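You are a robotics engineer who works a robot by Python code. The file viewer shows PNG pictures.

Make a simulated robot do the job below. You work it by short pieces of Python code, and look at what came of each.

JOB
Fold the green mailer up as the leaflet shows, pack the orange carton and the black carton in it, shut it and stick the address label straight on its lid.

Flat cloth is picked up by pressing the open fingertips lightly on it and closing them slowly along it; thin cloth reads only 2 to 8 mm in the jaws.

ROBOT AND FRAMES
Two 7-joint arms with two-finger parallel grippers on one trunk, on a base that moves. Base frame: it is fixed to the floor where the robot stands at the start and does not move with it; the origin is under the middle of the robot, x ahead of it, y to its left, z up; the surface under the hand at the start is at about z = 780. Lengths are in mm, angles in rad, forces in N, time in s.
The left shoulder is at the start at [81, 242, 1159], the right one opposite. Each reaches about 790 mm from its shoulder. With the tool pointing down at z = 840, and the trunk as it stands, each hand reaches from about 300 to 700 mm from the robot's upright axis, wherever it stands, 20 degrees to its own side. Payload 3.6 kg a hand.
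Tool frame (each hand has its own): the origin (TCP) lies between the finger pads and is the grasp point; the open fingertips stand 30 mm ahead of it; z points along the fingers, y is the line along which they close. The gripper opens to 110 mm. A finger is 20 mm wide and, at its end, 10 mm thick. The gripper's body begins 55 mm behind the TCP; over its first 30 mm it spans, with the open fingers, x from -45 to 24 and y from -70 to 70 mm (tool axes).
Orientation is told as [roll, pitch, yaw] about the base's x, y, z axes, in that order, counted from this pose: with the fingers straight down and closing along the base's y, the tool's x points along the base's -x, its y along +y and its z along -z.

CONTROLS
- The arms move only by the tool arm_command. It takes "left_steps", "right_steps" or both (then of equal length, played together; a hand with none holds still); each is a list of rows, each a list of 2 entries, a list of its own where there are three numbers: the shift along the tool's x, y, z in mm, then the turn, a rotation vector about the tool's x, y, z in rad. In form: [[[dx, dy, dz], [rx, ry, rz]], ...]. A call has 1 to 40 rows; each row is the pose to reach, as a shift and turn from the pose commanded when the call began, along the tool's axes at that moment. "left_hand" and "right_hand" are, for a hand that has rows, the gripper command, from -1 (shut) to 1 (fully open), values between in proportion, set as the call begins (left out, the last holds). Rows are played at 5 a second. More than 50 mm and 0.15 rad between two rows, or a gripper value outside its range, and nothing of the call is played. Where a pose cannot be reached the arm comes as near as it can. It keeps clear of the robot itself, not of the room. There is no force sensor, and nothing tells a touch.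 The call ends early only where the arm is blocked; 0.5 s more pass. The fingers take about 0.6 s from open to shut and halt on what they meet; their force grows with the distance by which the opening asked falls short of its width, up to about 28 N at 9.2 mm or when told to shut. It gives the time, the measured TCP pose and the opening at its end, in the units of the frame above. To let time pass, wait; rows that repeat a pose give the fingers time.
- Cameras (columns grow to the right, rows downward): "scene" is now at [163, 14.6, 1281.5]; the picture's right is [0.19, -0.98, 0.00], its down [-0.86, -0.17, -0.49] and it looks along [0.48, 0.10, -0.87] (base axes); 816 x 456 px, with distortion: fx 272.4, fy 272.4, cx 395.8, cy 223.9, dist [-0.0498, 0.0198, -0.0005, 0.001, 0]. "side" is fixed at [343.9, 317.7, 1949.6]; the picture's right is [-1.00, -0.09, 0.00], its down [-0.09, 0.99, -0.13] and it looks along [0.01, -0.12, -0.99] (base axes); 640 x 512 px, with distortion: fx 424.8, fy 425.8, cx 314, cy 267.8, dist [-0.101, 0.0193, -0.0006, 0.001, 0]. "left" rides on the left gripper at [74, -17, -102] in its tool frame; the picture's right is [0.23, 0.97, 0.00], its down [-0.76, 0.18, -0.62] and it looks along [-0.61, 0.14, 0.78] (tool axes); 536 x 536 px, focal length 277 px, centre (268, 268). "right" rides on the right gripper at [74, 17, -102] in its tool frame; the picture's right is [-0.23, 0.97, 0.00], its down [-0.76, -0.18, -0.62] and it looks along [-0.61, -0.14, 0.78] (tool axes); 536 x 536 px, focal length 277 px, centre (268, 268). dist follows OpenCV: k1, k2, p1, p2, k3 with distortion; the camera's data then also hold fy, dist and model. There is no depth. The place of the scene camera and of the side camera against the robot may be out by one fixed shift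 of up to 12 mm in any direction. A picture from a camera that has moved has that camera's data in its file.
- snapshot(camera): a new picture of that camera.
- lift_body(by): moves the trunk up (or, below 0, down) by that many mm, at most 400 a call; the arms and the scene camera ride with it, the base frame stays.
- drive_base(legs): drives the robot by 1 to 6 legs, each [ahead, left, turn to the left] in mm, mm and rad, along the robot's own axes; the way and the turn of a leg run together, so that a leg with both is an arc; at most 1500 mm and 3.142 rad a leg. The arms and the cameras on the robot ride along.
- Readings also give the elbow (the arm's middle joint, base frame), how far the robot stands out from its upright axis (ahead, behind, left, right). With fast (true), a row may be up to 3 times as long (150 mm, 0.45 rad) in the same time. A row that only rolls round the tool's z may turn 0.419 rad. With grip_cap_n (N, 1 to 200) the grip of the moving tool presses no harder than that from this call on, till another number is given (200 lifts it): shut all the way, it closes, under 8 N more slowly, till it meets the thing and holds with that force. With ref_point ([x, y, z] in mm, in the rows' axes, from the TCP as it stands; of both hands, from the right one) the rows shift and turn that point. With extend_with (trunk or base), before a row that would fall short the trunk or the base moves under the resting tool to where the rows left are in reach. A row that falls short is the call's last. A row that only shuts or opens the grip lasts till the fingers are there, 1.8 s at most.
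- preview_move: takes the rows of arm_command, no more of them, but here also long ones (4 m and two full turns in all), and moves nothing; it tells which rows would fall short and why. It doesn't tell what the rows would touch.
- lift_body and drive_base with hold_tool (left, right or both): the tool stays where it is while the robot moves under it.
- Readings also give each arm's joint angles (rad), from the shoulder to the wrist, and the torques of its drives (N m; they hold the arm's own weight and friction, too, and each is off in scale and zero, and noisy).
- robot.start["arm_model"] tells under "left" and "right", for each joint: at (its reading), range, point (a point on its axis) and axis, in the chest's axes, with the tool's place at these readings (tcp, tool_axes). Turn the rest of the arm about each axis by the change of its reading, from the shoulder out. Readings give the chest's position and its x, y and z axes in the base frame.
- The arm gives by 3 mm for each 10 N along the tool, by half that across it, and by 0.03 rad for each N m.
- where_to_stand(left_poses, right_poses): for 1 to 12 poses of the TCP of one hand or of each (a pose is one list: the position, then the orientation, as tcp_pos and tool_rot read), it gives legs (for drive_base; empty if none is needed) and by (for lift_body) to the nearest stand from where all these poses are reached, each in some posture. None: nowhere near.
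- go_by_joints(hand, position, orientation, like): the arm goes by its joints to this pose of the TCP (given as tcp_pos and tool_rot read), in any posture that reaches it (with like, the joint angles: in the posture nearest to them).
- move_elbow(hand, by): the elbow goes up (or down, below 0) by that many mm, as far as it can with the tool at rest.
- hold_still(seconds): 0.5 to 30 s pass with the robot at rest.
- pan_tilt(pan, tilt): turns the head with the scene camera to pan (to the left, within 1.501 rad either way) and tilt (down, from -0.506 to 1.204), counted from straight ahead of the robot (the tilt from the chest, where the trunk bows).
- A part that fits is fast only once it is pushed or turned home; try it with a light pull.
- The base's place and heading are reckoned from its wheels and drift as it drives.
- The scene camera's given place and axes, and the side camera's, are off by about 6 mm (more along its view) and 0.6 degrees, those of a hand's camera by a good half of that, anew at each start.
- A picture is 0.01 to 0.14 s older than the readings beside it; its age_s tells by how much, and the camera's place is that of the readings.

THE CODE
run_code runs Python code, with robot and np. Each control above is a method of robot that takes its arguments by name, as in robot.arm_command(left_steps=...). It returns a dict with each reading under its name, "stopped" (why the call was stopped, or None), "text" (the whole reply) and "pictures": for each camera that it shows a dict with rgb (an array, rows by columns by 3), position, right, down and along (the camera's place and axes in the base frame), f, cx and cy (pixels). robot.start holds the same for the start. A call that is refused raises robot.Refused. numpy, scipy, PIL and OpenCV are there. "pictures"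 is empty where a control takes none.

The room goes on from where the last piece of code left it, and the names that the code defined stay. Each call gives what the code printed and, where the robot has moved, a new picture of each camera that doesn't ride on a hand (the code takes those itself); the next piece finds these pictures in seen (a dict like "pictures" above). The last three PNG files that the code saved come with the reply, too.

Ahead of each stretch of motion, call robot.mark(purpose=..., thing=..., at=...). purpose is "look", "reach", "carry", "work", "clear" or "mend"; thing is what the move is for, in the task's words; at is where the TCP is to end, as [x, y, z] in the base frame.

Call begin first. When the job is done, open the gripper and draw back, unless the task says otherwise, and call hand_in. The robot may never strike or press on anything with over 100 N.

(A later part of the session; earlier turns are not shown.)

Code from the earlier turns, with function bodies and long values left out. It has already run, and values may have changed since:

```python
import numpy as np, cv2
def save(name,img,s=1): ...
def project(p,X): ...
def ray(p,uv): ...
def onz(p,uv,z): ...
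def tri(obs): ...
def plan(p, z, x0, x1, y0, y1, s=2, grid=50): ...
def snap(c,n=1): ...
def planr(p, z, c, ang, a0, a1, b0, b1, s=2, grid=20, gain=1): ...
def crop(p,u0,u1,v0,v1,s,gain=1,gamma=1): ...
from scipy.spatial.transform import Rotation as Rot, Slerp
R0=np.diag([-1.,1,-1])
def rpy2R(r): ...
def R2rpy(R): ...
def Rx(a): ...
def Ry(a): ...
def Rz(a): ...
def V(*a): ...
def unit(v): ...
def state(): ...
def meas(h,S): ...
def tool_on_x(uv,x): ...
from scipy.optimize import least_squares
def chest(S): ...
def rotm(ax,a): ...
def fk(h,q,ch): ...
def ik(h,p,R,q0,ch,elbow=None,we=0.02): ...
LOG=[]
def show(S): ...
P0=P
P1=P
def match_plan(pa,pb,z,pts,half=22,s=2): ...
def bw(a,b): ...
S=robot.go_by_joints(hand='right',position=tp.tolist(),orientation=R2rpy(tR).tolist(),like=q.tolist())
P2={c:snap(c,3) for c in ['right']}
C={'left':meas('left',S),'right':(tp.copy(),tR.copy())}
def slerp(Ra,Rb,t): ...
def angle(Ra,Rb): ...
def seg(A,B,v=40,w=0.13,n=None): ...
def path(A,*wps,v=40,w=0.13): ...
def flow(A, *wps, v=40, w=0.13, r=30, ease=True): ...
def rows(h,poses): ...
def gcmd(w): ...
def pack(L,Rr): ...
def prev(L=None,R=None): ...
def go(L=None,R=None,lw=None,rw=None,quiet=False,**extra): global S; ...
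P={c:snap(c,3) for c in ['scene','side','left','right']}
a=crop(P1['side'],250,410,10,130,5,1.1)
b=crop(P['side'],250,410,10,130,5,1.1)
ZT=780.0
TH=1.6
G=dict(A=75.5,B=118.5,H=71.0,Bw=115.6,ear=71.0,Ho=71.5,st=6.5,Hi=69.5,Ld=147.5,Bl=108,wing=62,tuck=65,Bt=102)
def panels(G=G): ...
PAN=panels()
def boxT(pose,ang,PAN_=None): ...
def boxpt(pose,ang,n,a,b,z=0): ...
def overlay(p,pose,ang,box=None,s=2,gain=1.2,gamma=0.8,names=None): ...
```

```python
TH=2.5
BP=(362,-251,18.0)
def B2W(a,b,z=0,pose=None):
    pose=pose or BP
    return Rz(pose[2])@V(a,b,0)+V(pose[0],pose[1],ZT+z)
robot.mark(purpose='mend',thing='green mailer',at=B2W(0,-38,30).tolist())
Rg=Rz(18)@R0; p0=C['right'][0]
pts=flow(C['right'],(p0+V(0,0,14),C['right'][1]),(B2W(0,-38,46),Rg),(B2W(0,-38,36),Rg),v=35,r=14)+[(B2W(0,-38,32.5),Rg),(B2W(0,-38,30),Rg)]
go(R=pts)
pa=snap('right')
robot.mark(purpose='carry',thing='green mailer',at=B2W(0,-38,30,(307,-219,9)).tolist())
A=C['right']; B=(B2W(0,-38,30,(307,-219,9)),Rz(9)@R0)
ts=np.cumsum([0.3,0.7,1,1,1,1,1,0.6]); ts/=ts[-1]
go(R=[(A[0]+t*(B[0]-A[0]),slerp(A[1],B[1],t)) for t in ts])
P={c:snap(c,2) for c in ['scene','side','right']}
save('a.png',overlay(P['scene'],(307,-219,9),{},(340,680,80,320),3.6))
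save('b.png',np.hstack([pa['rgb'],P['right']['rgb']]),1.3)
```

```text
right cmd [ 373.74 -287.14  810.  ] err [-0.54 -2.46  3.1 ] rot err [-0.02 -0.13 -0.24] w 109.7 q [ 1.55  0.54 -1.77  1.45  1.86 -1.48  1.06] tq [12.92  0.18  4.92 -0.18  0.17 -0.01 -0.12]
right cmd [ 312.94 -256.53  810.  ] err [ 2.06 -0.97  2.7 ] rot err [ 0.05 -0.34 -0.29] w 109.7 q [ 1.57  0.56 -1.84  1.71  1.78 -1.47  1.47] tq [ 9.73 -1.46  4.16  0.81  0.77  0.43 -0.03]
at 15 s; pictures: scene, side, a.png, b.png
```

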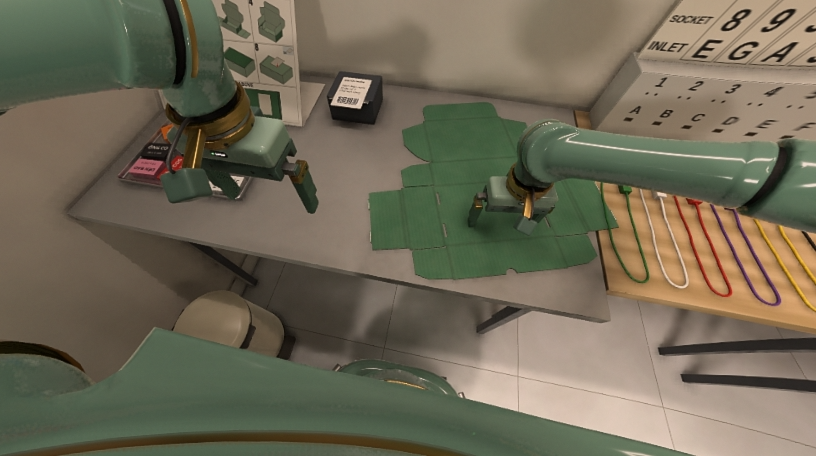

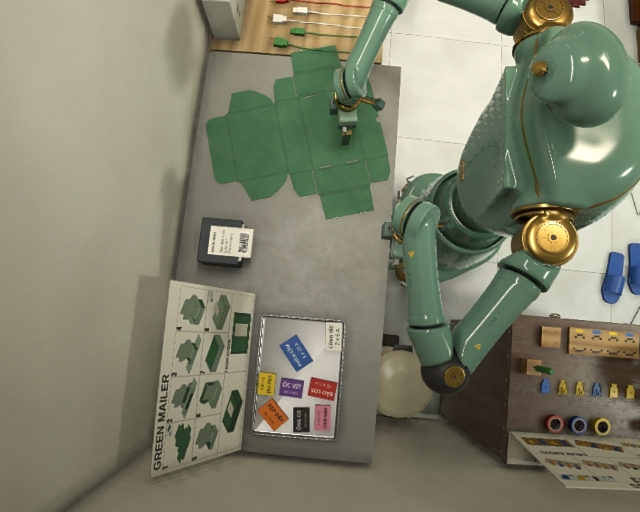

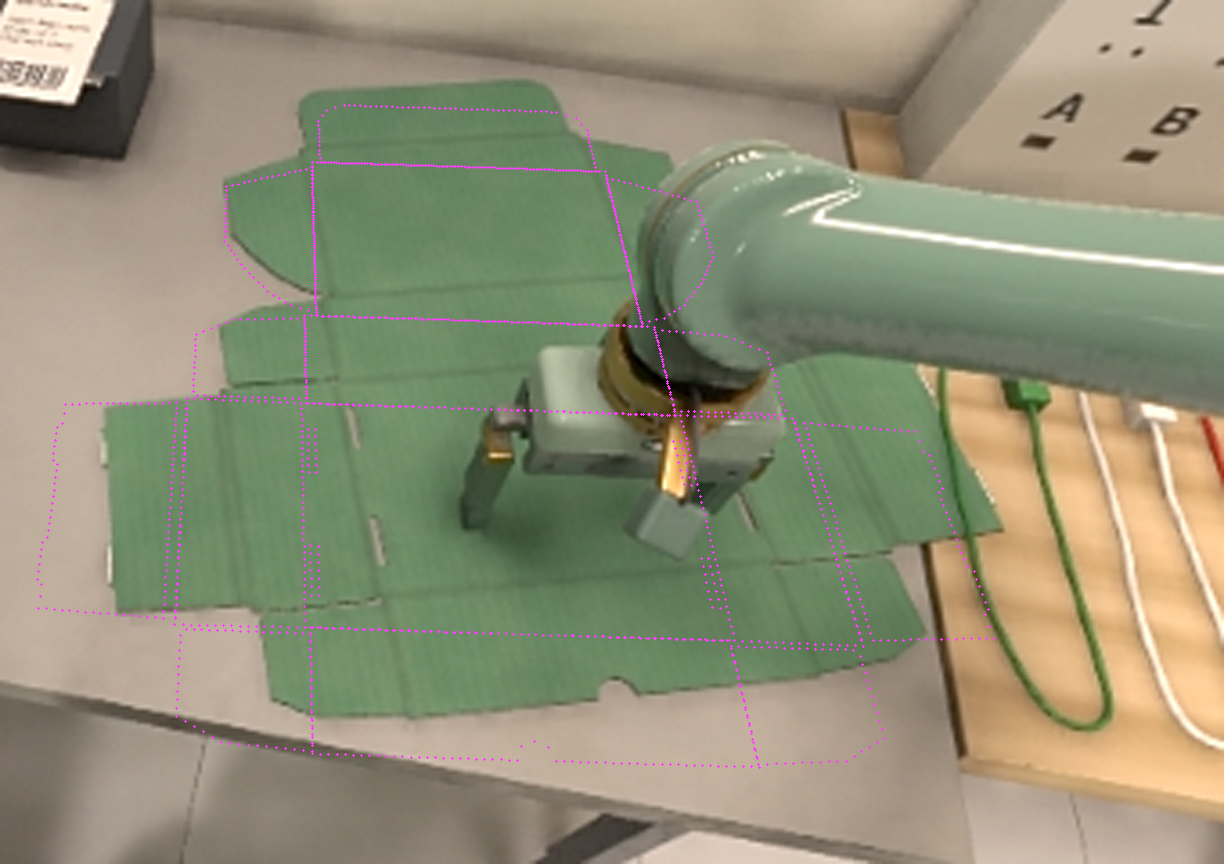

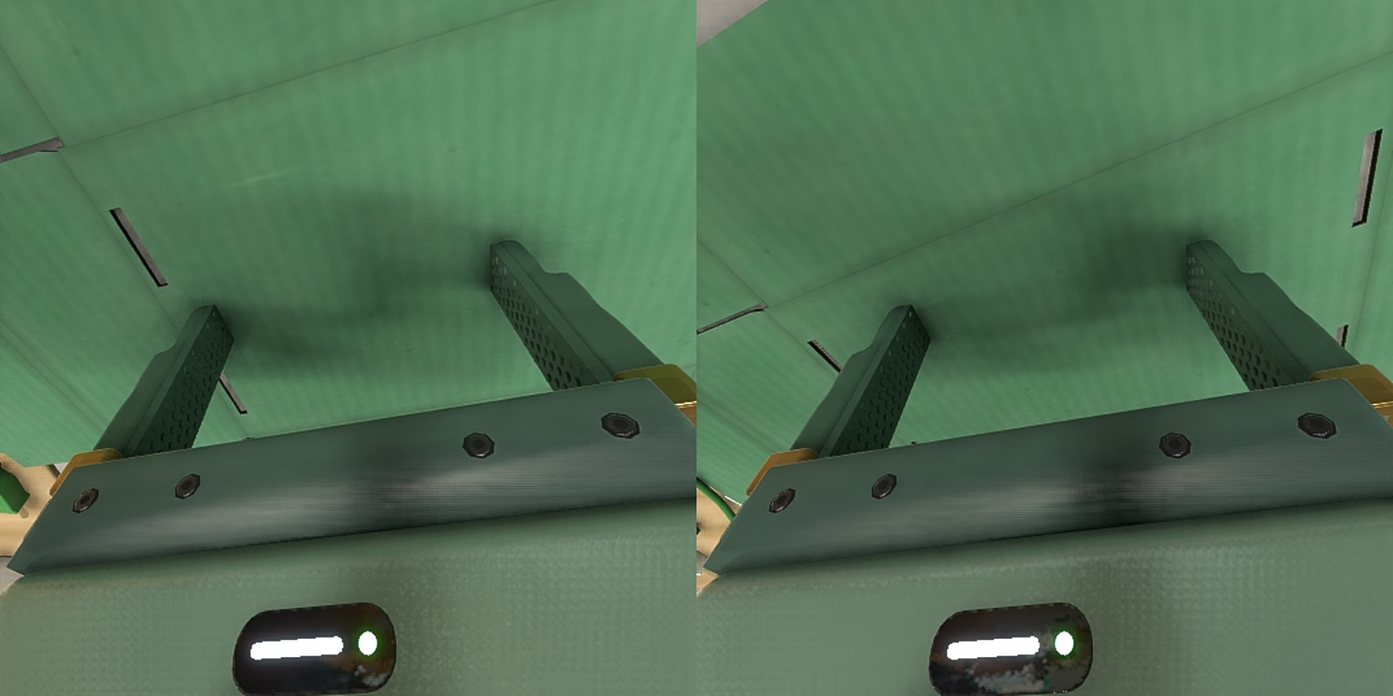

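```python
from scipy.ndimage import map_coordinates
CAL={c:np.zeros(6) for c in ['scene','side','left','right']}
def corr(p,d):
    q=dict(p); M=np.stack([p['right'],p['down'],p['along']],1)
    q['position']=p['position']+M@d[:3]; M2=M@Rot.from_rotvec(d[3:]).as_matrix()
    q['right'],q['down'],q['along']=M2[:,0],M2[:,1],M2[:,2]; return q
def green(p):
    im=p['rgb'].astype(np.float32); return cv2.GaussianBlur((im[...,1]-0.5*(im[...,0]+im[...,2]))/(im.sum(-1)/3+15),(0,0),0.7)
def outline_samples(step=8):
    out=[]
    for n,(par,hp,ax,pl) in PAN.items():
        if n in('base','K','lid') or n[0] in 'S': continue
        pl=np.array(pl,float); cen=pl.mean(0)
        for a,b in zip(pl[:-1],pl[1:]):
            L=np.linalg.norm(b-a)
            if L<22: continue
            if n=='F' and abs(a[1]-b[1])<1: continue
            if n[0]=='O' and True: continue
            if n[0]=='e' and abs(abs(a[0])-G['A']-3.5)<0.1 and abs(a[0]-b[0])<0.1: continue
            if n[0]=='I' and abs(abs(a[1])-269)<0.6 and abs(abs(b[1])-269)<0.6: continue
            t=(b-a)/L; nn=np.array([t[1],-t[0]])
            if nn@((a+b)/2-cen)<0: nn=-nn
            for s_ in np.arange(5,L-4,step): out.append((n,a+t*s_,nn))
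    return out
OS=outline_samples()
def find_edges(p,pose,ang,rng_=5,names=None):
    T=boxT(pose,ang); g=green(p); lum=p['rgb'].astype(np.float32).mean(-1); res=[]
    for n,ab,nn in OS:
        if names and n not in names: continue
        R,t=T[n]; X=R@V(*ab,0)+t; tt=R@V(-nn[1],nn[0],0)
        if (X-p['position'])@p['along']<20: continue
        u=project(p,X); d=project(p,X+tt)-u; d=unit(d); nu=V(d[1],-d[0])
        if nu@(project(p,X+R@V(*nn,0))-u)<0: nu=-nu
        if not(8<u[0]<g.shape[1]-8 and 8<u[1]<g.shape[0]-8): continue
        ss=np.arange(-rng_-3,rng_+3.01,0.25); pr=np.mean([map_coordinates(g,(u+k*d+ss[:,None]*nu)[:,::-1].T,order=1) for k in(-1,0,1)],0)
        gr=pr[:-8]-pr[8:]; i=np.argmax(gr[8:-8])+8
        gi,go_=pr[max(i-8,0)],pr[min(i+16,len(pr)-1)]
        if gi<0.17 or go_>0.07 or gr[i]<0.07: continue
        j=i+4; lvl=(gi+go_)/2; k=np.argmin(np.abs(pr[j-5:j+6]-lvl))+j-5
        res.append((n,ab,u+ss[k]*nu,nu))
    return res
def edge_res(p,E,pose,ang,sc=1):
    if not E: return np.zeros(0)
    T=boxT(pose,ang)
    X=np.array([T[n][0]@V(*(ab*sc),-0.6)+T[n][1] for n,ab,_,_ in E])
    return ((project(p,X)-np.array([e[2] for e in E]))*np.array([e[3] for e in E])).sum(1)
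def fitflat(pics,pose,ang={},names=None,rs=(12,5,3)):
    pose=np.array(pose,float)
    for r in rs:
        Es=[find_edges(p,pose,ang,r,names) for p in pics]
        s=least_squares(lambda x:np.concatenate([edge_res(p,E,x,ang) for p,E in zip(pics,Es)]),pose,loss='soft_l1',f_scale=0.5); pose=s.x
    return pose,[len(E) for E in Es],float(np.median(np.abs(s.fun)))
P3=P
for nm,p in [('s0',P0['scene']),('s1',P1['scene']),('d0',P0['side']),('d1',P1['side']),('r0',P0['right']),('r1',P1['right']),('l1',P1['left'])]:
    print(nm,fitflat([p],(375,-268,19.6)))
for nm in ['scene','side']: print(nm,fitflat([P[nm]],(350,-243,16)))
save('a.png',np.hstack([crop(P1['left'],80,200,160,290,5,1.2,0.6),crop(P1['left'],330,450,210,340,5,1.2,0.6)]))
```

```text
s0 (array([ 374.59, -265.37,   19.63]), [184], 0.7168936929702137)
s1 (array([ 372.37, -268.39,   19.37]), [177], 0.6186612376386201)
d0 (array([ 376.4 , -270.06,   19.57]), [173], 0.27128703555105527)
d1 (array([ 376.5 , -270.12,   19.6 ]), [176], 0.28378871999172345)
r0 (array([ 376.71, -267.76,   19.83]), [104], 0.17074796255263472)
r1 (array([ 374.66, -269.92,   19.73]), [139], 0.2788798044038544)
l1 (array([ 376.59, -274.93,   19.29]), [22], 0.05572536263299531)
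scene (array([ 346.2 , -243.49,   16.82]), [157], 0.5309228893153513)
side (array([ 349.3 , -244.28,   16.95]), [166], 0.24892499289647696)
at 15 s; pictures: a.png
```

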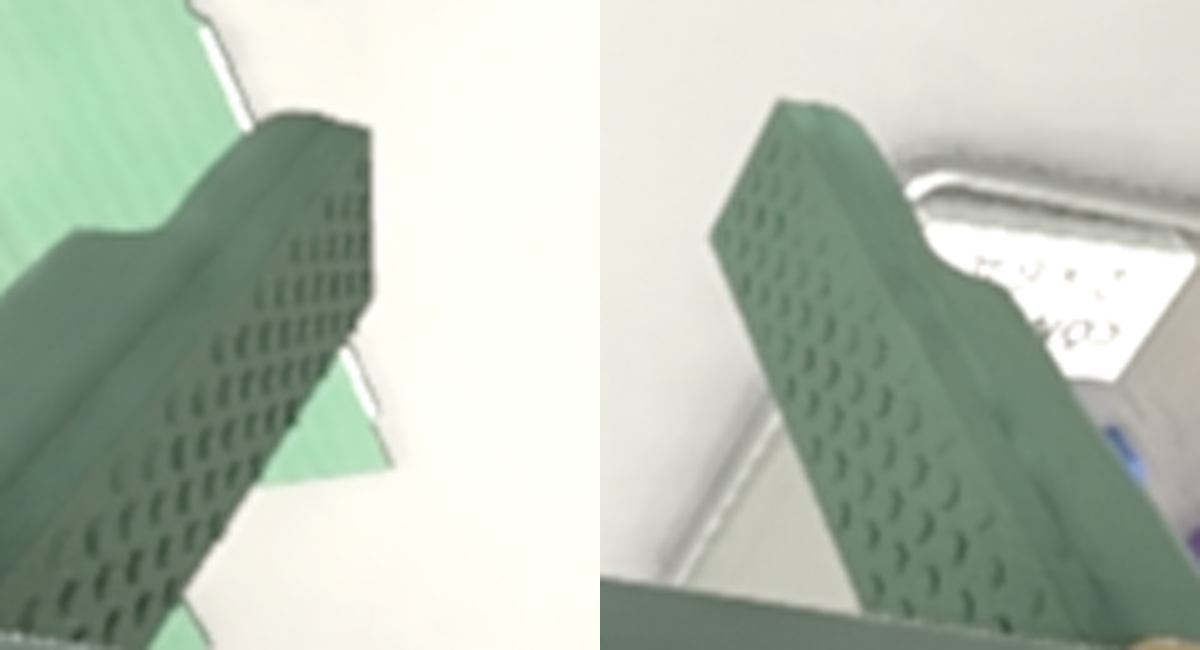

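```python
def nomcam(h,p=np.zeros(3),R=np.eye(3)):
    s=1 if h=='left' else -1
    al=unit(V(-0.607,s*0.1417,0.782)); ri=unit(np.cross(al,V(0,0,1))); ri=ri*np.sign(ri[1]); dn=np.cross(al,ri)
    return dict(position=p+R@V(74,-s*17,-102),right=R@ri,down=R@dn,along=R@al,f=276.6,cx=268.,cy=268.)
print(nomcam('left'))
FO={'right':[((10,54.95,30),(377.2,188.6)),((-10,54.95,30),(377.2,224)),((10,-54.95,30),(165.2,234.2)),((-10,-54.95,30),(179.6,261.6))],
    'left':[((10,-54.75,30),(154,185.6)),((-10,-54.75,30),(154.2,219.2)),((10,54.75,30),(365.2,229.6)),((-10,54.75,30),(351.6,257))]}
cams=['scene','side','left','right']
pics=[('scene',P0['scene'],0),('side',P1['side'],1),('right',P0['right'],0),('left',P0['left'],0),('scene',P1['scene'],1),('right',P1['right'],1),('left',P1['left'],1)]
Es=[find_edges(p,fitflat([p],(375.5,-269,19.6))[0] if c!='left' else (375.5,-270,19.6),{},4 if c!='left' else 8) for c,p,k in pics]
print([len(E) for E in Es])
slotobs=[]
pp=P2['right']
for (bb,aa) in [((114.8,110.3),(59.7,27.7)),((114.8,110.3),(-22,-54)),((-114,-118.7),(59.7,28.3)),((-114,-118.7),(-22,-54))]:
    w=Rz(19.6)@V(np.mean(aa),np.mean(bb)+(0.2 if bb[0]>0 else 0),0)+V(375.5,-268,780)
    slotobs.append((project(pp,w),(np.sign(aa[0])*40.35,np.sign(bb[0])*112.55)))
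def unpack(x): return {c:x[6*i:6*i+6] for i,c in enumerate(cams)},x[24:27],x[27:30],x[30],x[31:].reshape(-1,6)
def f(x):
    cal,po0,dpo,sc,dn=unpack(x); r=[]
    for i,((c,p,k),E) in enumerate(zip(pics,Es)):
        r.append(edge_res(corr(corr(p,cal[c]),dn[i]),E,po0+k*dpo,{},1+sc)/1.0)
    q=corr(corr(pp,cal['right']),dn[-1])
    for uv,ab in slotobs: r.append((project(q,boxpt(po0+dpo,{},'base',ab[0]*(1+sc),ab[1]*(1+sc)))-uv)/0.6)
    for h in FO:
        q=corr(nomcam(h),cal[h])
        for X,uv in FO[h]: r.append((project(q,X)-uv)/0.8)
    for c in cams:
        k=1 if c in('scene','side') else 0.55
        r.append(cal[c]/(k*V(5,5,6,.007,.007,.007)))
    r.append(dpo/V(2,2,0.3)); r.append([sc/0.01]); r.append((dn/V(.5,.5,.5,.001,.001,.001)).ravel())
    return np.concatenate(r)
x0=np.zeros(31+6*(len(pics)+1)); x0[24:27]=(375.5,-268,19.6)
s=least_squares(f,x0,loss='soft_l1',x_scale='jac')
cal,po0,dpo,sc,dn=unpack(s.x)
for c in cams: print(c,cal[c][:3],np.degrees(cal[c][3:]))
print(po0,dpo,sc,np.median(np.abs(s.fun)))
CAL=cal
for h in FO: print([ (project(corr(nomcam(h),cal[h]),X)-uv) for X,uv in FO[h]])
def cs(c,n=2): return corr(snap(c,n),CAL[c])
for nm in ['scene','side']: print(nm,fitflat([corr(P[nm],CAL[nm])],(348,-243,16.9)))
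```

```text
{'position': array([  74.,  -17., -102.]), 'right': array([0.23, 0.97, 0.  ]), 'down': array([-0.76,  0.18, -0.62]), 'along': array([-0.61,  0.14,  0.78]), 'f': 276.6, 'cx': 268.0, 'cy': 268.0}
[185, 175, 104, 11, 177, 139, 25]
scene [-1.25 -1.99  1.21] [ 0.1   0.21 -0.32]
side [-0.02  1.    0.41] [ 0.02  0.01 -0.07]
left [3.66 0.22 4.03] [ 0.09 -0.17  0.08]
right [-1.13 -3.07  4.02] [-0.39  0.21  0.19]
[ 379.11 -266.62   19.75] [-1.95 -2.45 -0.08] -0.004851569006125296 0.19713348554273868
[array([-0.65, -0.45]), array([-1.14, -0.2 ]), array([ 0.01, -0.79]), array([1.34, 0.59])]
[array([ 0.29, -1.21]), array([1.04, 1.27]), array([ 0.05, -0.53]), array([-1.46,  1.35])]
scene (array([ 350.8 , -243.68,   17.04]), [159], 0.329824464236427)
side (array([ 349.62, -243.6 ,   17.02]), [166], 0.25937036278036335)
at 15 s; pictures: none, as the robot has not moved
```

```python
from matplotlib.path import Path as MPath
```

```text
Traceback (most recent call last):
  File "code20", line 2, in <module>
    from matplotlib.path import Path as MPath
ModuleNotFoundError: No module named 'matplotlib'
at 15 s; pictures: none, as the robot has not moved
```

```python
def hand_boxes(h,w):
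    s=1 if h=='left' else -1; B={}
    for sg,n in[(1,'+'),(-1,'-')]:
        B['tip'+n]=((-10,10),sorted((sg*w/2,sg*(w/2+9.5))),(0,30))
        B['fing'+n]=((-10,10),sorted((sg*w/2,sg*(w/2+14.5))),(-46,0))
        B['car'+n]=((-14,14),sorted((sg*w/2,sg*(w/2+15))),(-80,-46))
    B['palm']=((-24,24),(-60,60),(-115,-55)); B['box']=((-45,-24),(-26,26),(-105,-55))
    B['cam']=((62,102),(-s*19-19,-s*19+19),(-132,-92)); B['brk']=((30,80),(-s*12-14,-s*12+14),(-145,-112))
    return {k:np.array(v,float) for k,v in B.items()}
def hand_dist(h,pose,w,X,skip=()):
    Y=(X-pose[0])@pose[1]; out={}
    for k,b in hand_boxes(h,w).items():
        if k.rstrip('+-') in skip or k in skip: continue
        d=np.maximum(b[:,0]-Y,Y-b[:,1]); out[k]=(np.linalg.norm(np.maximum(d,0),axis=1)+np.minimum(d.max(1),0))
    r=np.hypot(Y[:,0],Y[:,1]); d=np.stack([r-43,np.abs(Y[:,2]+137)-24],1); out['ring']=np.linalg.norm(np.maximum(d,0),axis=1)+np.minimum(d.max(1),0)
    out['wrist']=np.linalg.norm(Y-V(0,0,-190),axis=1)-55
    return out
def hand_pts(h,pose,w,st=8):
    X=[]
    for k,b in hand_boxes(h,w).items():
        g=np.meshgrid(*[np.linspace(l,u,max(2,int((u-l)/st)+1)) for l,u in b]); X.append(np.stack([q.ravel() for q in g],1))
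    th=np.linspace(0,2*np.pi,24)
    for z in(-115,-137,-160): X.append(np.c_[43*np.cos(th),43*np.sin(th),np.full(24,z)])
    for ph in np.linspace(-1.2,1.2,7): X.append(np.c_[55*np.cos(ph)*np.cos(th),55*np.cos(ph)*np.sin(th),np.full(24,-190+55*np.sin(ph))])
    return np.vstack(X)@pose[1].T+pose[0]
def hh(Lp,lw,Rp,rw):
    d=hand_dist('right',Rp,rw,hand_pts('left',Lp,lw)); k=min(d,key=lambda k:d[k].min()); return round(float(d[k].min()),1),k
def panel_samples(st=4):
    out={}
    for n,(_,_,_,pl) in PAN.items():
        pl=np.array(pl,float); c=pl.astype(np.float32).reshape(-1,1,2)
        g=[(a,b) for a in np.arange(pl[:,0].min(),pl[:,0].max(),st) for b in np.arange(pl[:,1].min(),pl[:,1].max(),st) if cv2.pointPolygonTest(c,(float(a),float(b)),False)>0]
        e=np.vstack([np.linspace(a,b,max(2,int(np.linalg.norm(a-b)/2))) for a,b in zip(pl,np.roll(pl,-1,0))])
        q=np.vstack([e]+([np.array(g)] if g else [])); out[n]=np.c_[q,np.full(len(q),-1.25)]
    return out
PS=panel_samples()
def hb(h,pose,w,bp,ang,skip=(),thr=8,excl=()):
    T=boxT(bp,ang); res=[]
    for n,q in PS.items():
        if n in excl: continue
        d=hand_dist(h,pose,w,q@T[n][0].T+T[n][1],skip); k=min(d,key=lambda k:d[k].min()); m=d[k].min()-1.25
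        if m<thr: res.append((n,k,round(float(m),1)))
    return res
def at(pt_world,Rw,pt_tool): return (np.asarray(pt_world,float)-Rw@np.asarray(pt_tool,float),Rw)
def BR(M,pose=None): return Rz((pose or BP)[2])@M@R0
BP=(350.3,-243.6,17.0)
wL=40; RL=BR(Ry(-4)@Rz(-90)); eB=V(0,-wL/2,30)
Rhold=(B2W(15,-42,28.8),BR(np.eye(3)))
Lpre=at(B2W(-153,85,22),RL,eB)
for a,z in [(-153,22),(-147,0),(-115,57),(-44,45)]:
    Lp=at(B2W(a,85,z),RL,eB); print(a,z,hh(Lp,wL,Rhold,110))
C['left']=(V(175.5,115,994.3),R0.copy())
Lw=flow(C['left'],(Lpre[0]+V(0,20,45),RL),Lpre,v=42,w=0.14,r=50)
p0=C['right'][0]
Rw=flow(C['right'],(p0+V(0,0,14),C['right'][1]),(Rhold[0]+V(0,0,15),Rhold[1]),(Rhold[0]+V(0,0,7),Rhold[1]),v=30,r=14)+[(Rhold[0]+V(0,0,3.5),Rhold[1]),Rhold]
r=prev(Lw,Rw)
```

```text
-153 22 (51.5, 'cam')
-147 0 (49.4, 'cam')
-115 57 (44.0, 'cam')
-44 45 (22.0, 'palm')
PREVIEW 11 6 every row is in reach
at 15 s; pictures: scene, side
```

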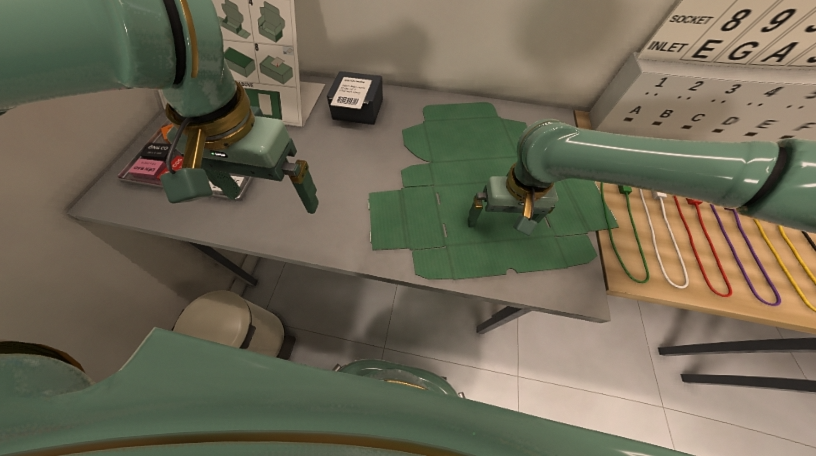

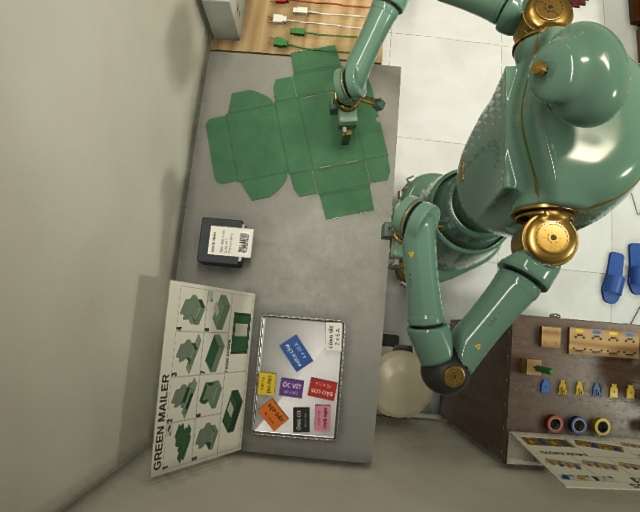

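```python
robot.mark(purpose='reach',thing='front wall of the green mailer',at=Lpre[0].tolist())
go(Lw,Rw,lw=wL)
P={c:cs(c) for c in ['scene','side','left','right']}
print(fitflat([P['scene'],P['side']],BP), fitflat([P['left']],BP))
save('a.png',overlay(P['left'],BP,{},None,2))
save('b.png',overlay(P['right'],BP,{},None,1.6))
```

```text
left cmd [ 196.21 -201.83  833.32] err [0.89 0.23 1.98] rot err [-0.17  0.18 -0.34] w 39.7 q [ 1.06 -0.07 -1.36  1.66  1.7  -2.35  1.14] tq [11.99 -3.65  3.54  5.67 -0.08  0.04 -0.03]
right cmd [ 376.92 -279.38  808.8 ] err [-0.82  0.58  4.1 ] rot err [ 0.08 -0.27 -0.33] w 110.0 q [ 1.54  0.51 -1.77  1.42  1.86 -1.49  1.09] tq [12.91 -0.8   4.71 -0.29 -0.02  0.02 -0.02]
(array([ 349.86, -243.49,   17.07]), [145, 150], 0.3314368730570371) (array([ 350.49, -245.63,   16.43]), [19], 0.1850572669827245)
at 18 s; pictures: scene, side, a.png, b.png
```

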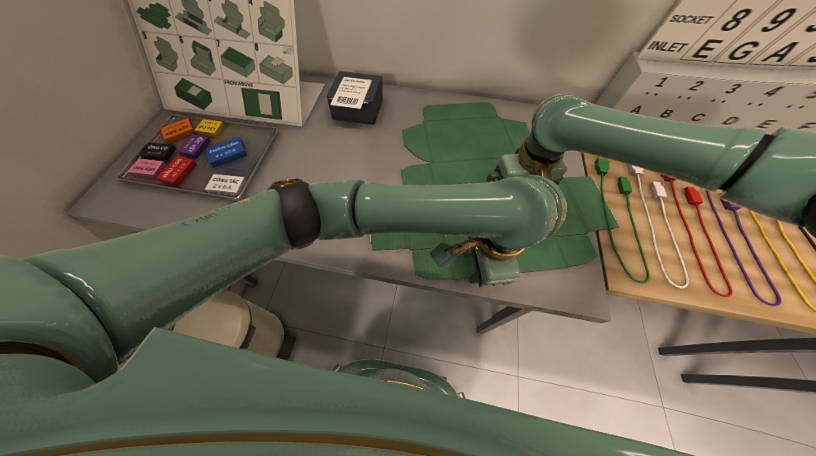

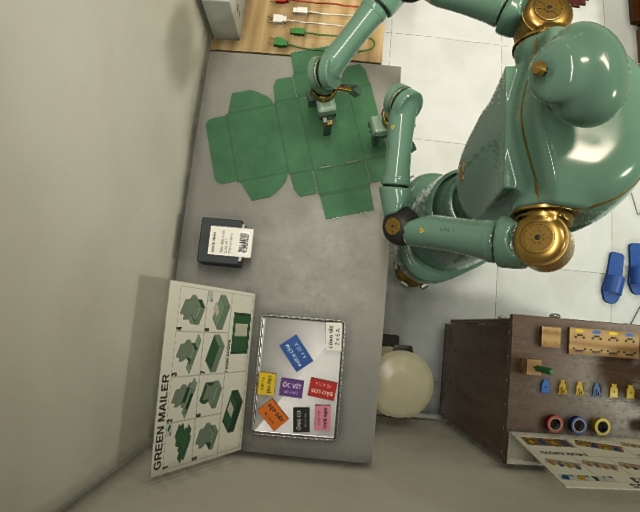

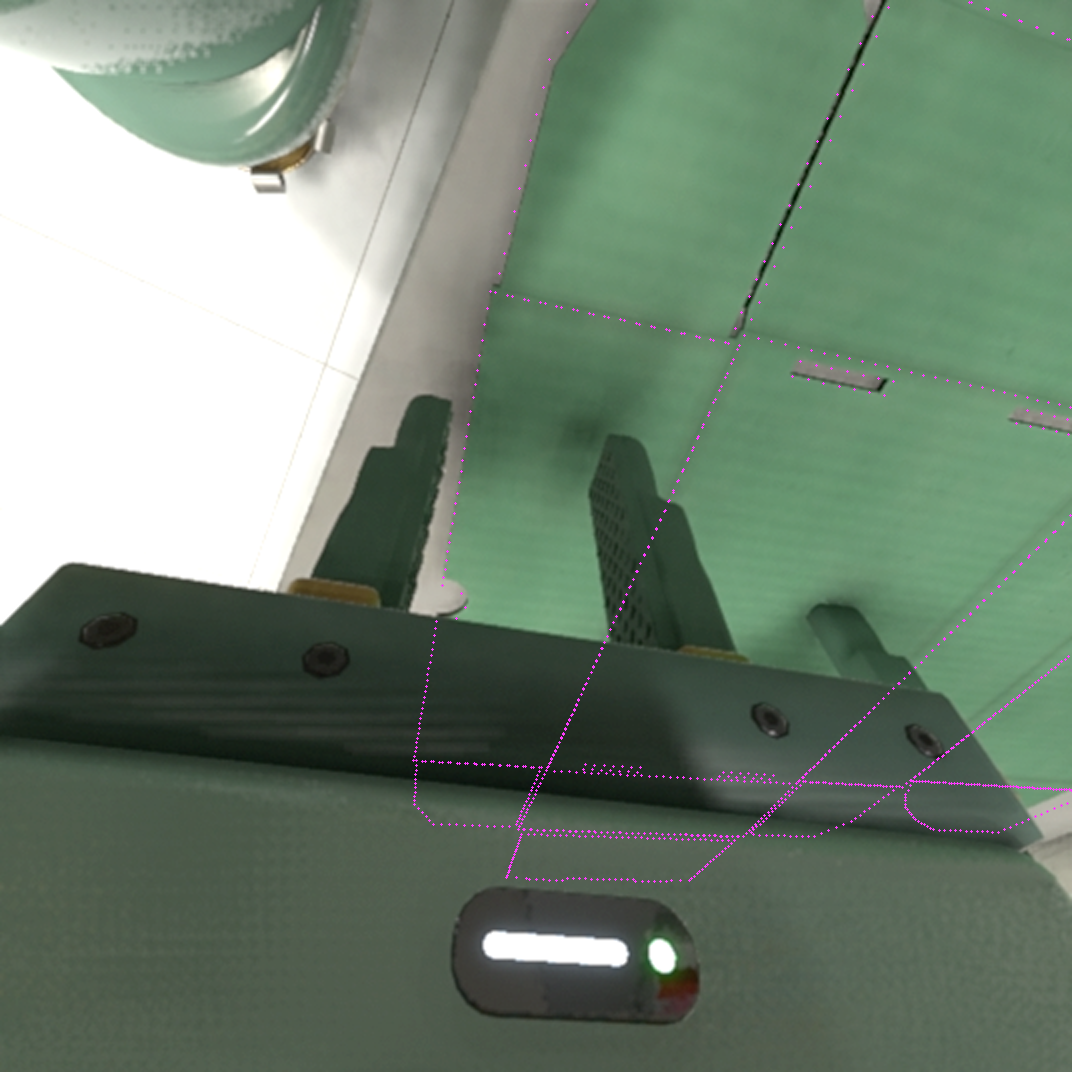

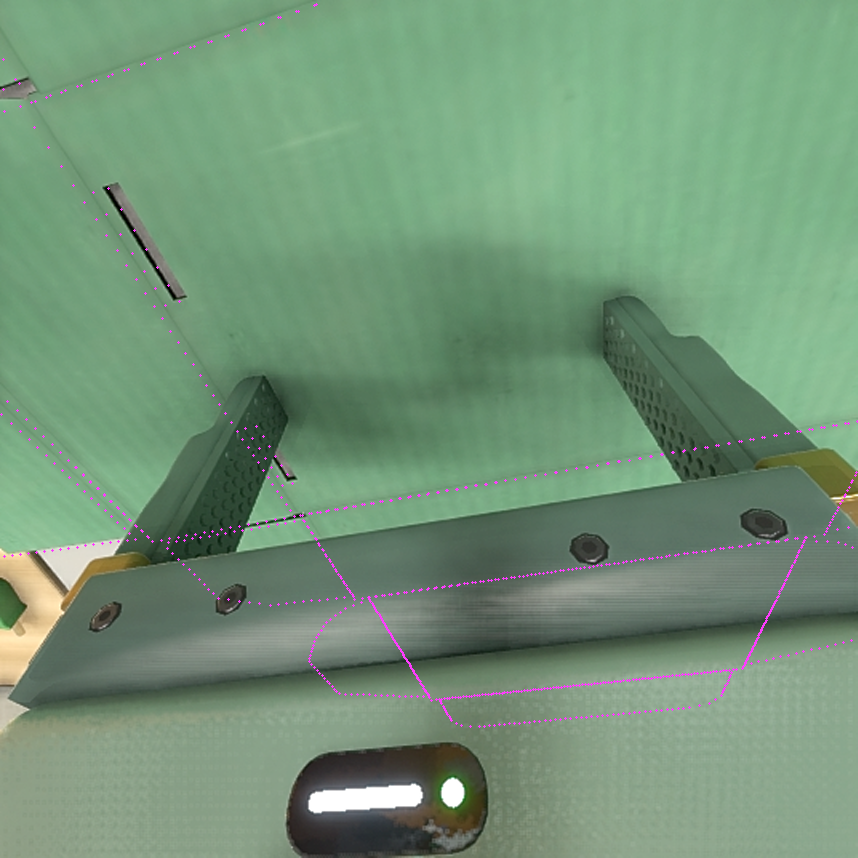

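```python
def campose(h,p):
    n=corr(nomcam(h),CAL[h]); Mn=np.stack([n['right'],n['down'],n['along']],1); M=np.stack([p['right'],p['down'],p['along']],1)
    R=M@Mn.T; return p['position']-R@n['position'],R
print('by cam',campose('left',P['left'])[0]-C['left'][0],campose('right',P['right'])[0]-C['right'][0])
robot.mark(purpose='work',thing='front wall of the green mailer',at=at(B2W(-118,85,52),RL,eB)[0].tolist())
Lw=[at(B2W(a,85,z),RL,eB) for a,z in [(-152,8),(-151,2),(-150,-1.5),(-146.5,-1.5),(-143.3,-1.2)]]
go(Lw)
pa=cs('left',1); print(campose('left',pa)[0]-C['left'][0])
Lw=[]
for th in [1.5,4,8,13,19,26,33,40,46,50]:
    r=67.8-0.04*th; t=np.radians(th)
    Lw.append(at(B2W(-75.5-r*np.cos(t),85,0.3+r*np.sin(t)),RL,eB))
go(Lw)
P={c:cs(c) for c in ['scene','side','left','right']}
save('a.png',np.hstack([overlay(pa,BP,{},(130,400,80,340),3),overlay(P['left'],BP,{'F':50},(130,400,80,340),3)]))
```

```text
by cam [ 1.95 -0.58  0.49] [-0.78  0.29  4.98]
left cmd [ 205.49 -198.99  810.12] err [-2.69 -1.41  0.98] rot err [-0.23  0.58 -0.34] w 40.7 q [ 1.   -0.07 -1.34  1.6   1.59 -2.29  1.02] tq [13.81 -1.95  4.1   3.34 -0.86 -0.7   0.01]
[-2.47 -0.3   1.29]
left cmd [ 229.88 -191.53  862.03] err [ 1.42 -0.37  1.97] rot err [-0.21  0.1  -0.22] w 39.4 q [ 1.14 -0.05 -1.29  1.63  1.78 -2.38  1.1 ] tq [13.68 -3.65  3.88  5.34  0.01 -0.05  0.02]
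at 21 s; pictures: scene, side, a.png
```

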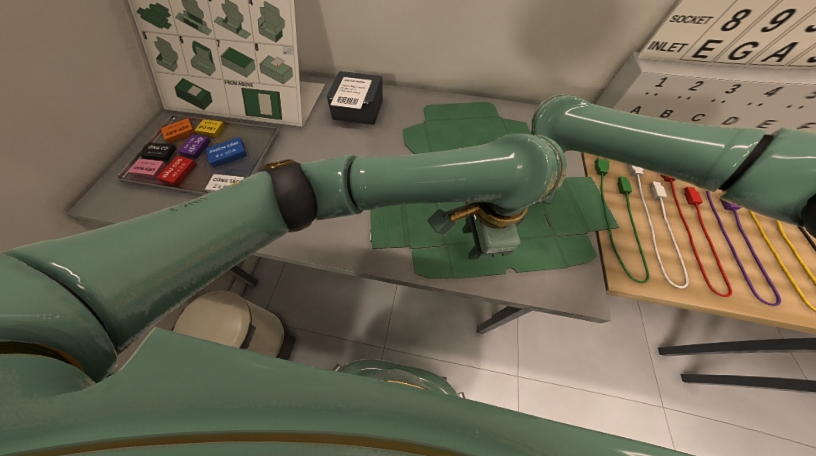

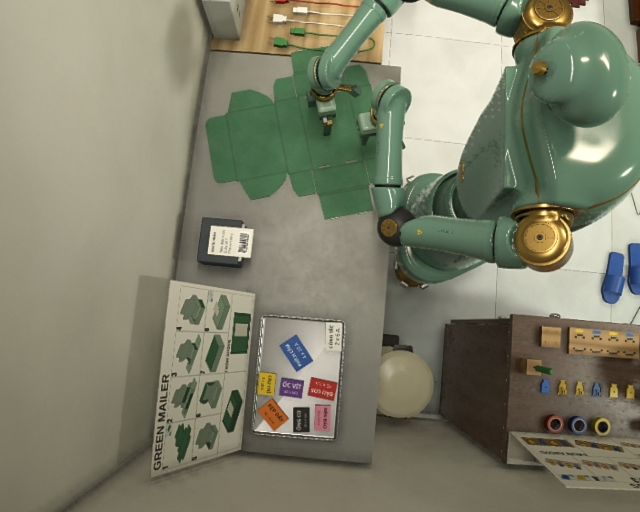

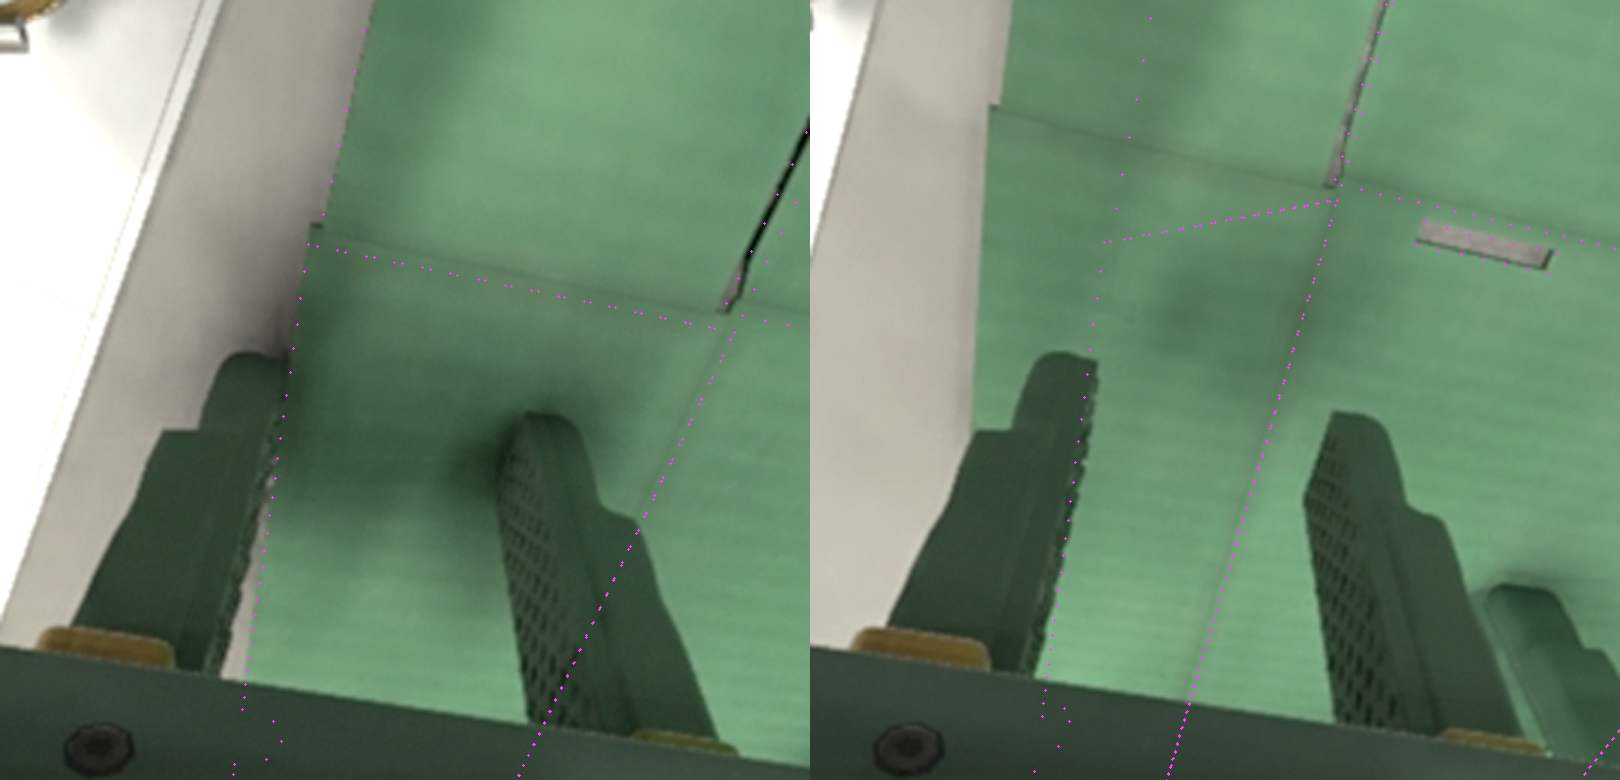

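```python
print(fitflat([P['scene'],P['side']],BP,names=['T','WL','WR','IL','IR','eKL','eKR']))
def onpanel(p,uv,z=TH,pose=None):
    pose=pose or BP
    X=onz(p,uv,ZT+z); return Rz(-pose[2])@(X-V(pose[0],pose[1],ZT))
for nm,p,pts in [('before',pa,[(311,224),(728,313)]),('after',P['left'],[(990-810,105),(1337-810,188)])]:
    print(nm,[onpanel(p,(130+(u+.5)/3-.5,80+(v+.5)/3-.5)) for u,v in pts])
save('a.png',planr(P['left'],782.5,BP[:2],np.radians(BP[2]),-180,60,-30,280,4,gain=1.2))
save('b.png',planr(pa,782.5,BP[:2],np.radians(BP[2]),-180,60,-30,280,4,gain=1.2))
save('c.png',crop(P['scene'],360,640,190,300,5,1.3,0.8))
```

```text
(array([ 350.65, -243.99,   16.69]), [92, 117], 0.21144154153260966)
before [array([-145.76,  118.52,    2.5 ]), array([-77.95, 118.41,   2.5 ])]
after [array([-145.07,  118.34,    2.5 ]), array([-76.19, 117.73,   2.5 ])]
at 21 s; pictures: a.png, b.png, c.png
```

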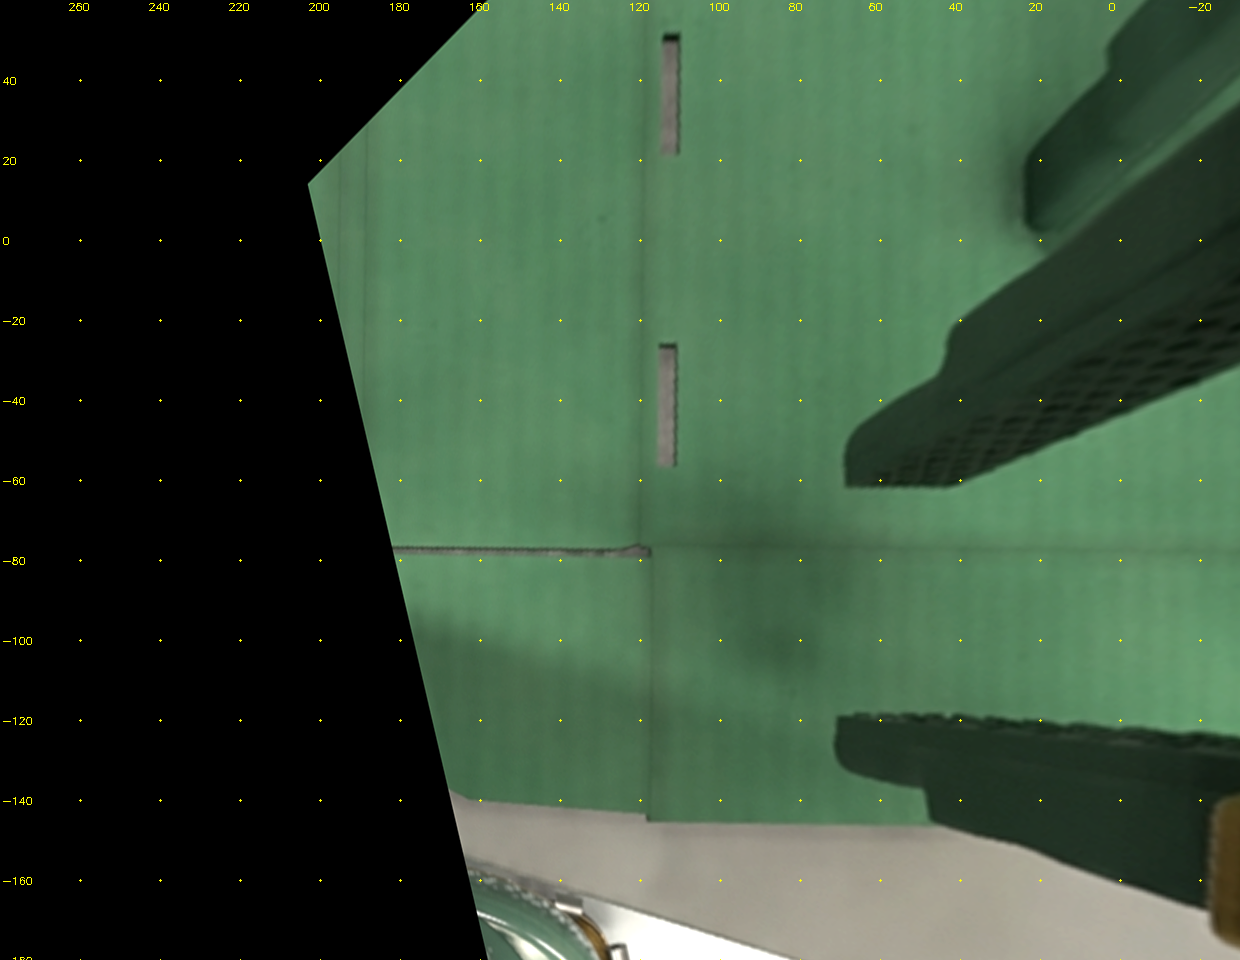

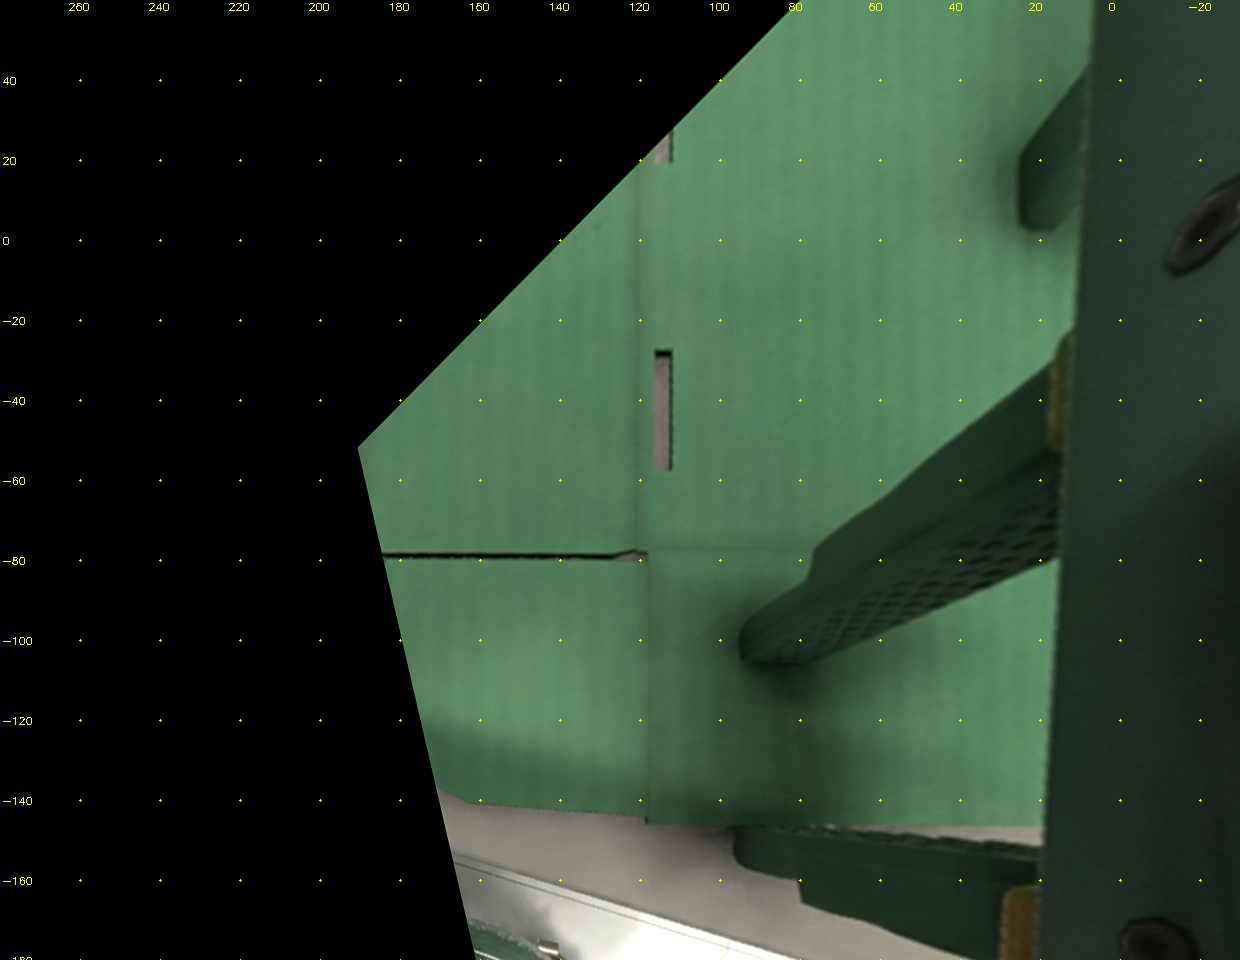

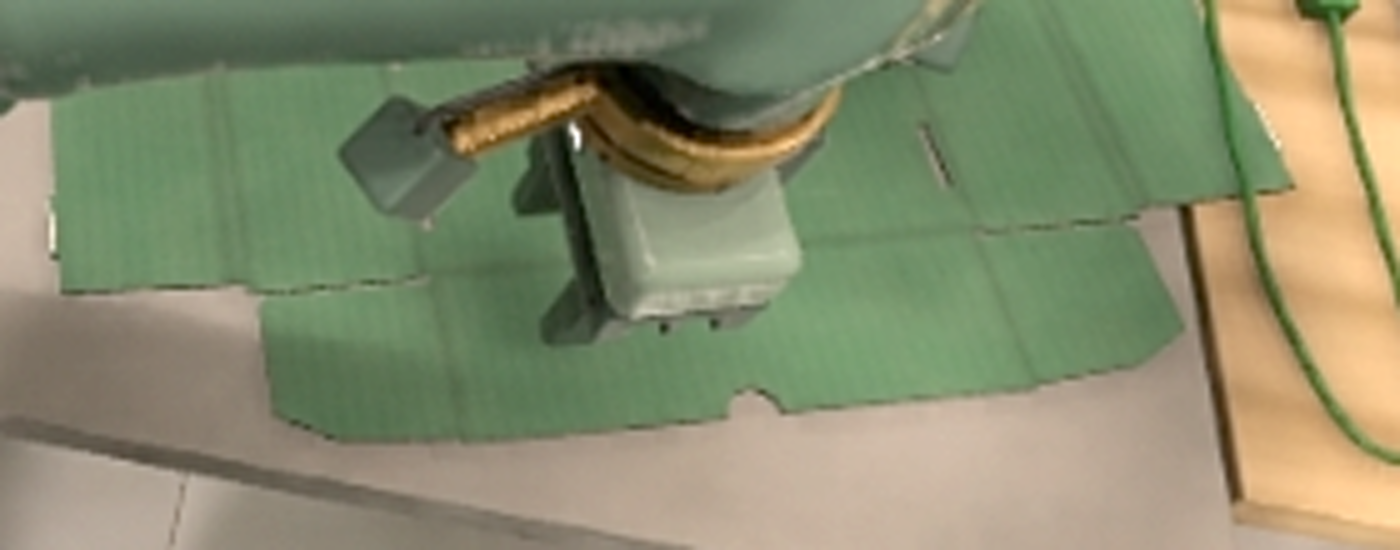

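```python
def Jt(h,S,pt_tool):
    q=np.array(S[h+'_joint angles']); p,R,pts,axs=fk(h,q,chest(S)); X=p+R@np.asarray(pt_tool,float)
    return np.array([np.cross(axs[i],X-pts[i]) for i in range(7)])/1000
for i,l in enumerate(LOG):
    print(i,l[0],[ (h,np.array(l[2][h+'_joint torques']),(meas(h,l[2])[0]-l[1][h][0]).round(1)) for h in ['left','right']])
def wristF(h,S,pt,Rb=np.eye(3)):
    J=Jt(h,S,pt); t=np.array(S[h+'_joint torques'])
    return np.linalg.lstsq(J[4:6,:2],t[4:6],rcond=None)[0]
print('drag force',wristF('right',LOG[4][2],(0,0,30)))
print('thrust',wristF('left',LOG[6][2],eB))
J=Jt('right',LOG[4][2],(0,0,30)); print(J)
```

```text
0 8.8 [('left', array([10.63,  1.2 ,  3.86,  0.24,  0.02,  0.02,  0.01]), array([ 0.1,  0. , -0.2])), ('right', array([16.9 ,  0.03,  6.66, -0.07,  0.  , -0.08,  0.06]), array([1.1, 0.5, 0.7]))]
1 9.6 [('left', array([ 9.68,  0.97,  4.14, -0.13, -0.02,  0.01,  0.  ]), array([-1.4, -1.5,  1.2])), ('right', array([13.69, -1.03,  5.59, -0.84, -0.15,  0.14, -0.01]), array([-1.1,  1. ,  3.8]))]
2 11.7 [('left', array([10.9 ,  1.57,  4.19, -0.04,  0.02,  0.  ,  0.01]), array([-0.1, -0.5,  1.5])), ('right', array([14.93, -0.9 ,  7.16, -0.08, -0.04,  0.02,  0.02]), array([ 38.4, -49.3,   3.5]))]
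3 13.1 [('left', array([ 9.96,  0.78,  3.82, -0.16, -0.05,  0.04,  0.  ]), array([-0.1,  0.5,  1.8])), ('right', array([12.92,  0.18,  4.92, -0.18,  0.17, -0.01, -0.12]), array([-0.5, -2.5,  3.1]))]
4 15.0 [('left', array([10.3 ,  1.17,  3.7 , -0.03,  0.01,  0.03,  0.  ]), array([0.2, 0.2, 1.7])), ('right', array([ 9.73, -1.46,  4.16,  0.81,  0.77,  0.43, -0.03]), array([ 2.1, -1. ,  2.7]))]
5 17.6 [('left', array([11.99, -3.65,  3.54,  5.67, -0.08,  0.04, -0.03]), array([0.9, 0.2, 2. ])), ('right', array([12.91, -0.8 ,  4.71, -0.29, -0.02,  0.02, -0.02]), array([-0.8,  0.6,  4.1]))]
6 18.9 [('left', array([13.81, -1.95,  4.1 ,  3.34, -0.86, -0.7 ,  0.01]), array([-2.7, -1.4,  1. ])), ('right', array([12.88, -0.31,  4.92,  0.27, -0.01,  0.05, -0.02]), array([-1. ,  0.5,  4.2]))]
7 21.4 [('left', array([13.68, -3.65,  3.88,  5.34,  0.01, -0.05,  0.02]), array([ 1.4, -0.4,  2. ])), ('right', array([13.09, -0.63,  4.85,  0.04,  0.03,  0.03, -0.01]), array([-0.7,  0.5,  4.1]))]
drag force [-3.16  2.1 ]
thrust [3.9  1.39]
[[ 0.37 -0.    0.4 ]
 [ 0.1  -0.46 -0.02]
 [ 0.21  0.25  0.3 ]
 [-0.3   0.21  0.04]
 [-0.19  0.08 -0.  ]
 [-0.01  0.19  0.  ]
 [-0.   -0.   -0.  ]]
at 21 s; pictures: none, as the robot has not moved
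```

```python
BP=(350.7,-244.0,16.7)
wL=55; RL=BR(Ry(-4.5)@Rz(-90)); eB=V(0,-wL/2,30)
robot.mark(purpose='mend',thing='front wall of the green mailer',at=at(B2W(-150,80,0),RL,eB)[0].tolist())
Lw=flow(C['left'],at(B2W(-154,80,22),RL,eB),at(B2W(-153,80,3),RL,eB),v=25,r=16)+[at(B2W(-153,80,-1.5),RL,eB),at(B2W(-153,80,-4.5),RL,eB)]
Rhold=(C['right'][0]+V(0,0,-4.5),C['right'][1])
go(Lw,seg(C['right'],Rhold,n=3),lw=wL)
pa=cs('left',1); print(campose('left',pa)[0]-C['left'][0], wristF('left',S,eB))
save('a.png',overlay(pa,BP,{},(110,400,80,340),4))
```

```text
left cmd [ 205.17 -204.14  807.57] err [0.13 0.84 4.73] rot err [-0.29  0.36  0.02] w 54.4 q [ 1.   -0.08 -1.33  1.58  1.57 -2.29  1.02] tq [10.04 -3.8   2.23  3.16 -0.26  0.26  0.04]
right cmd [ 376.92 -279.38  804.3 ] err [-0.82  0.48  8.6 ] rot err [ 0.15 -0.31 -0.44] w 110.0 q [ 1.54  0.51 -1.76  1.41  1.86 -1.49  1.08] tq [ 8.55 -1.4   2.24  0.13  0.22  0.39  0.06]
[-0.61  1.53  3.94] [ 1.43 -2.79]
at 23 s; pictures: scene, side, a.png
```

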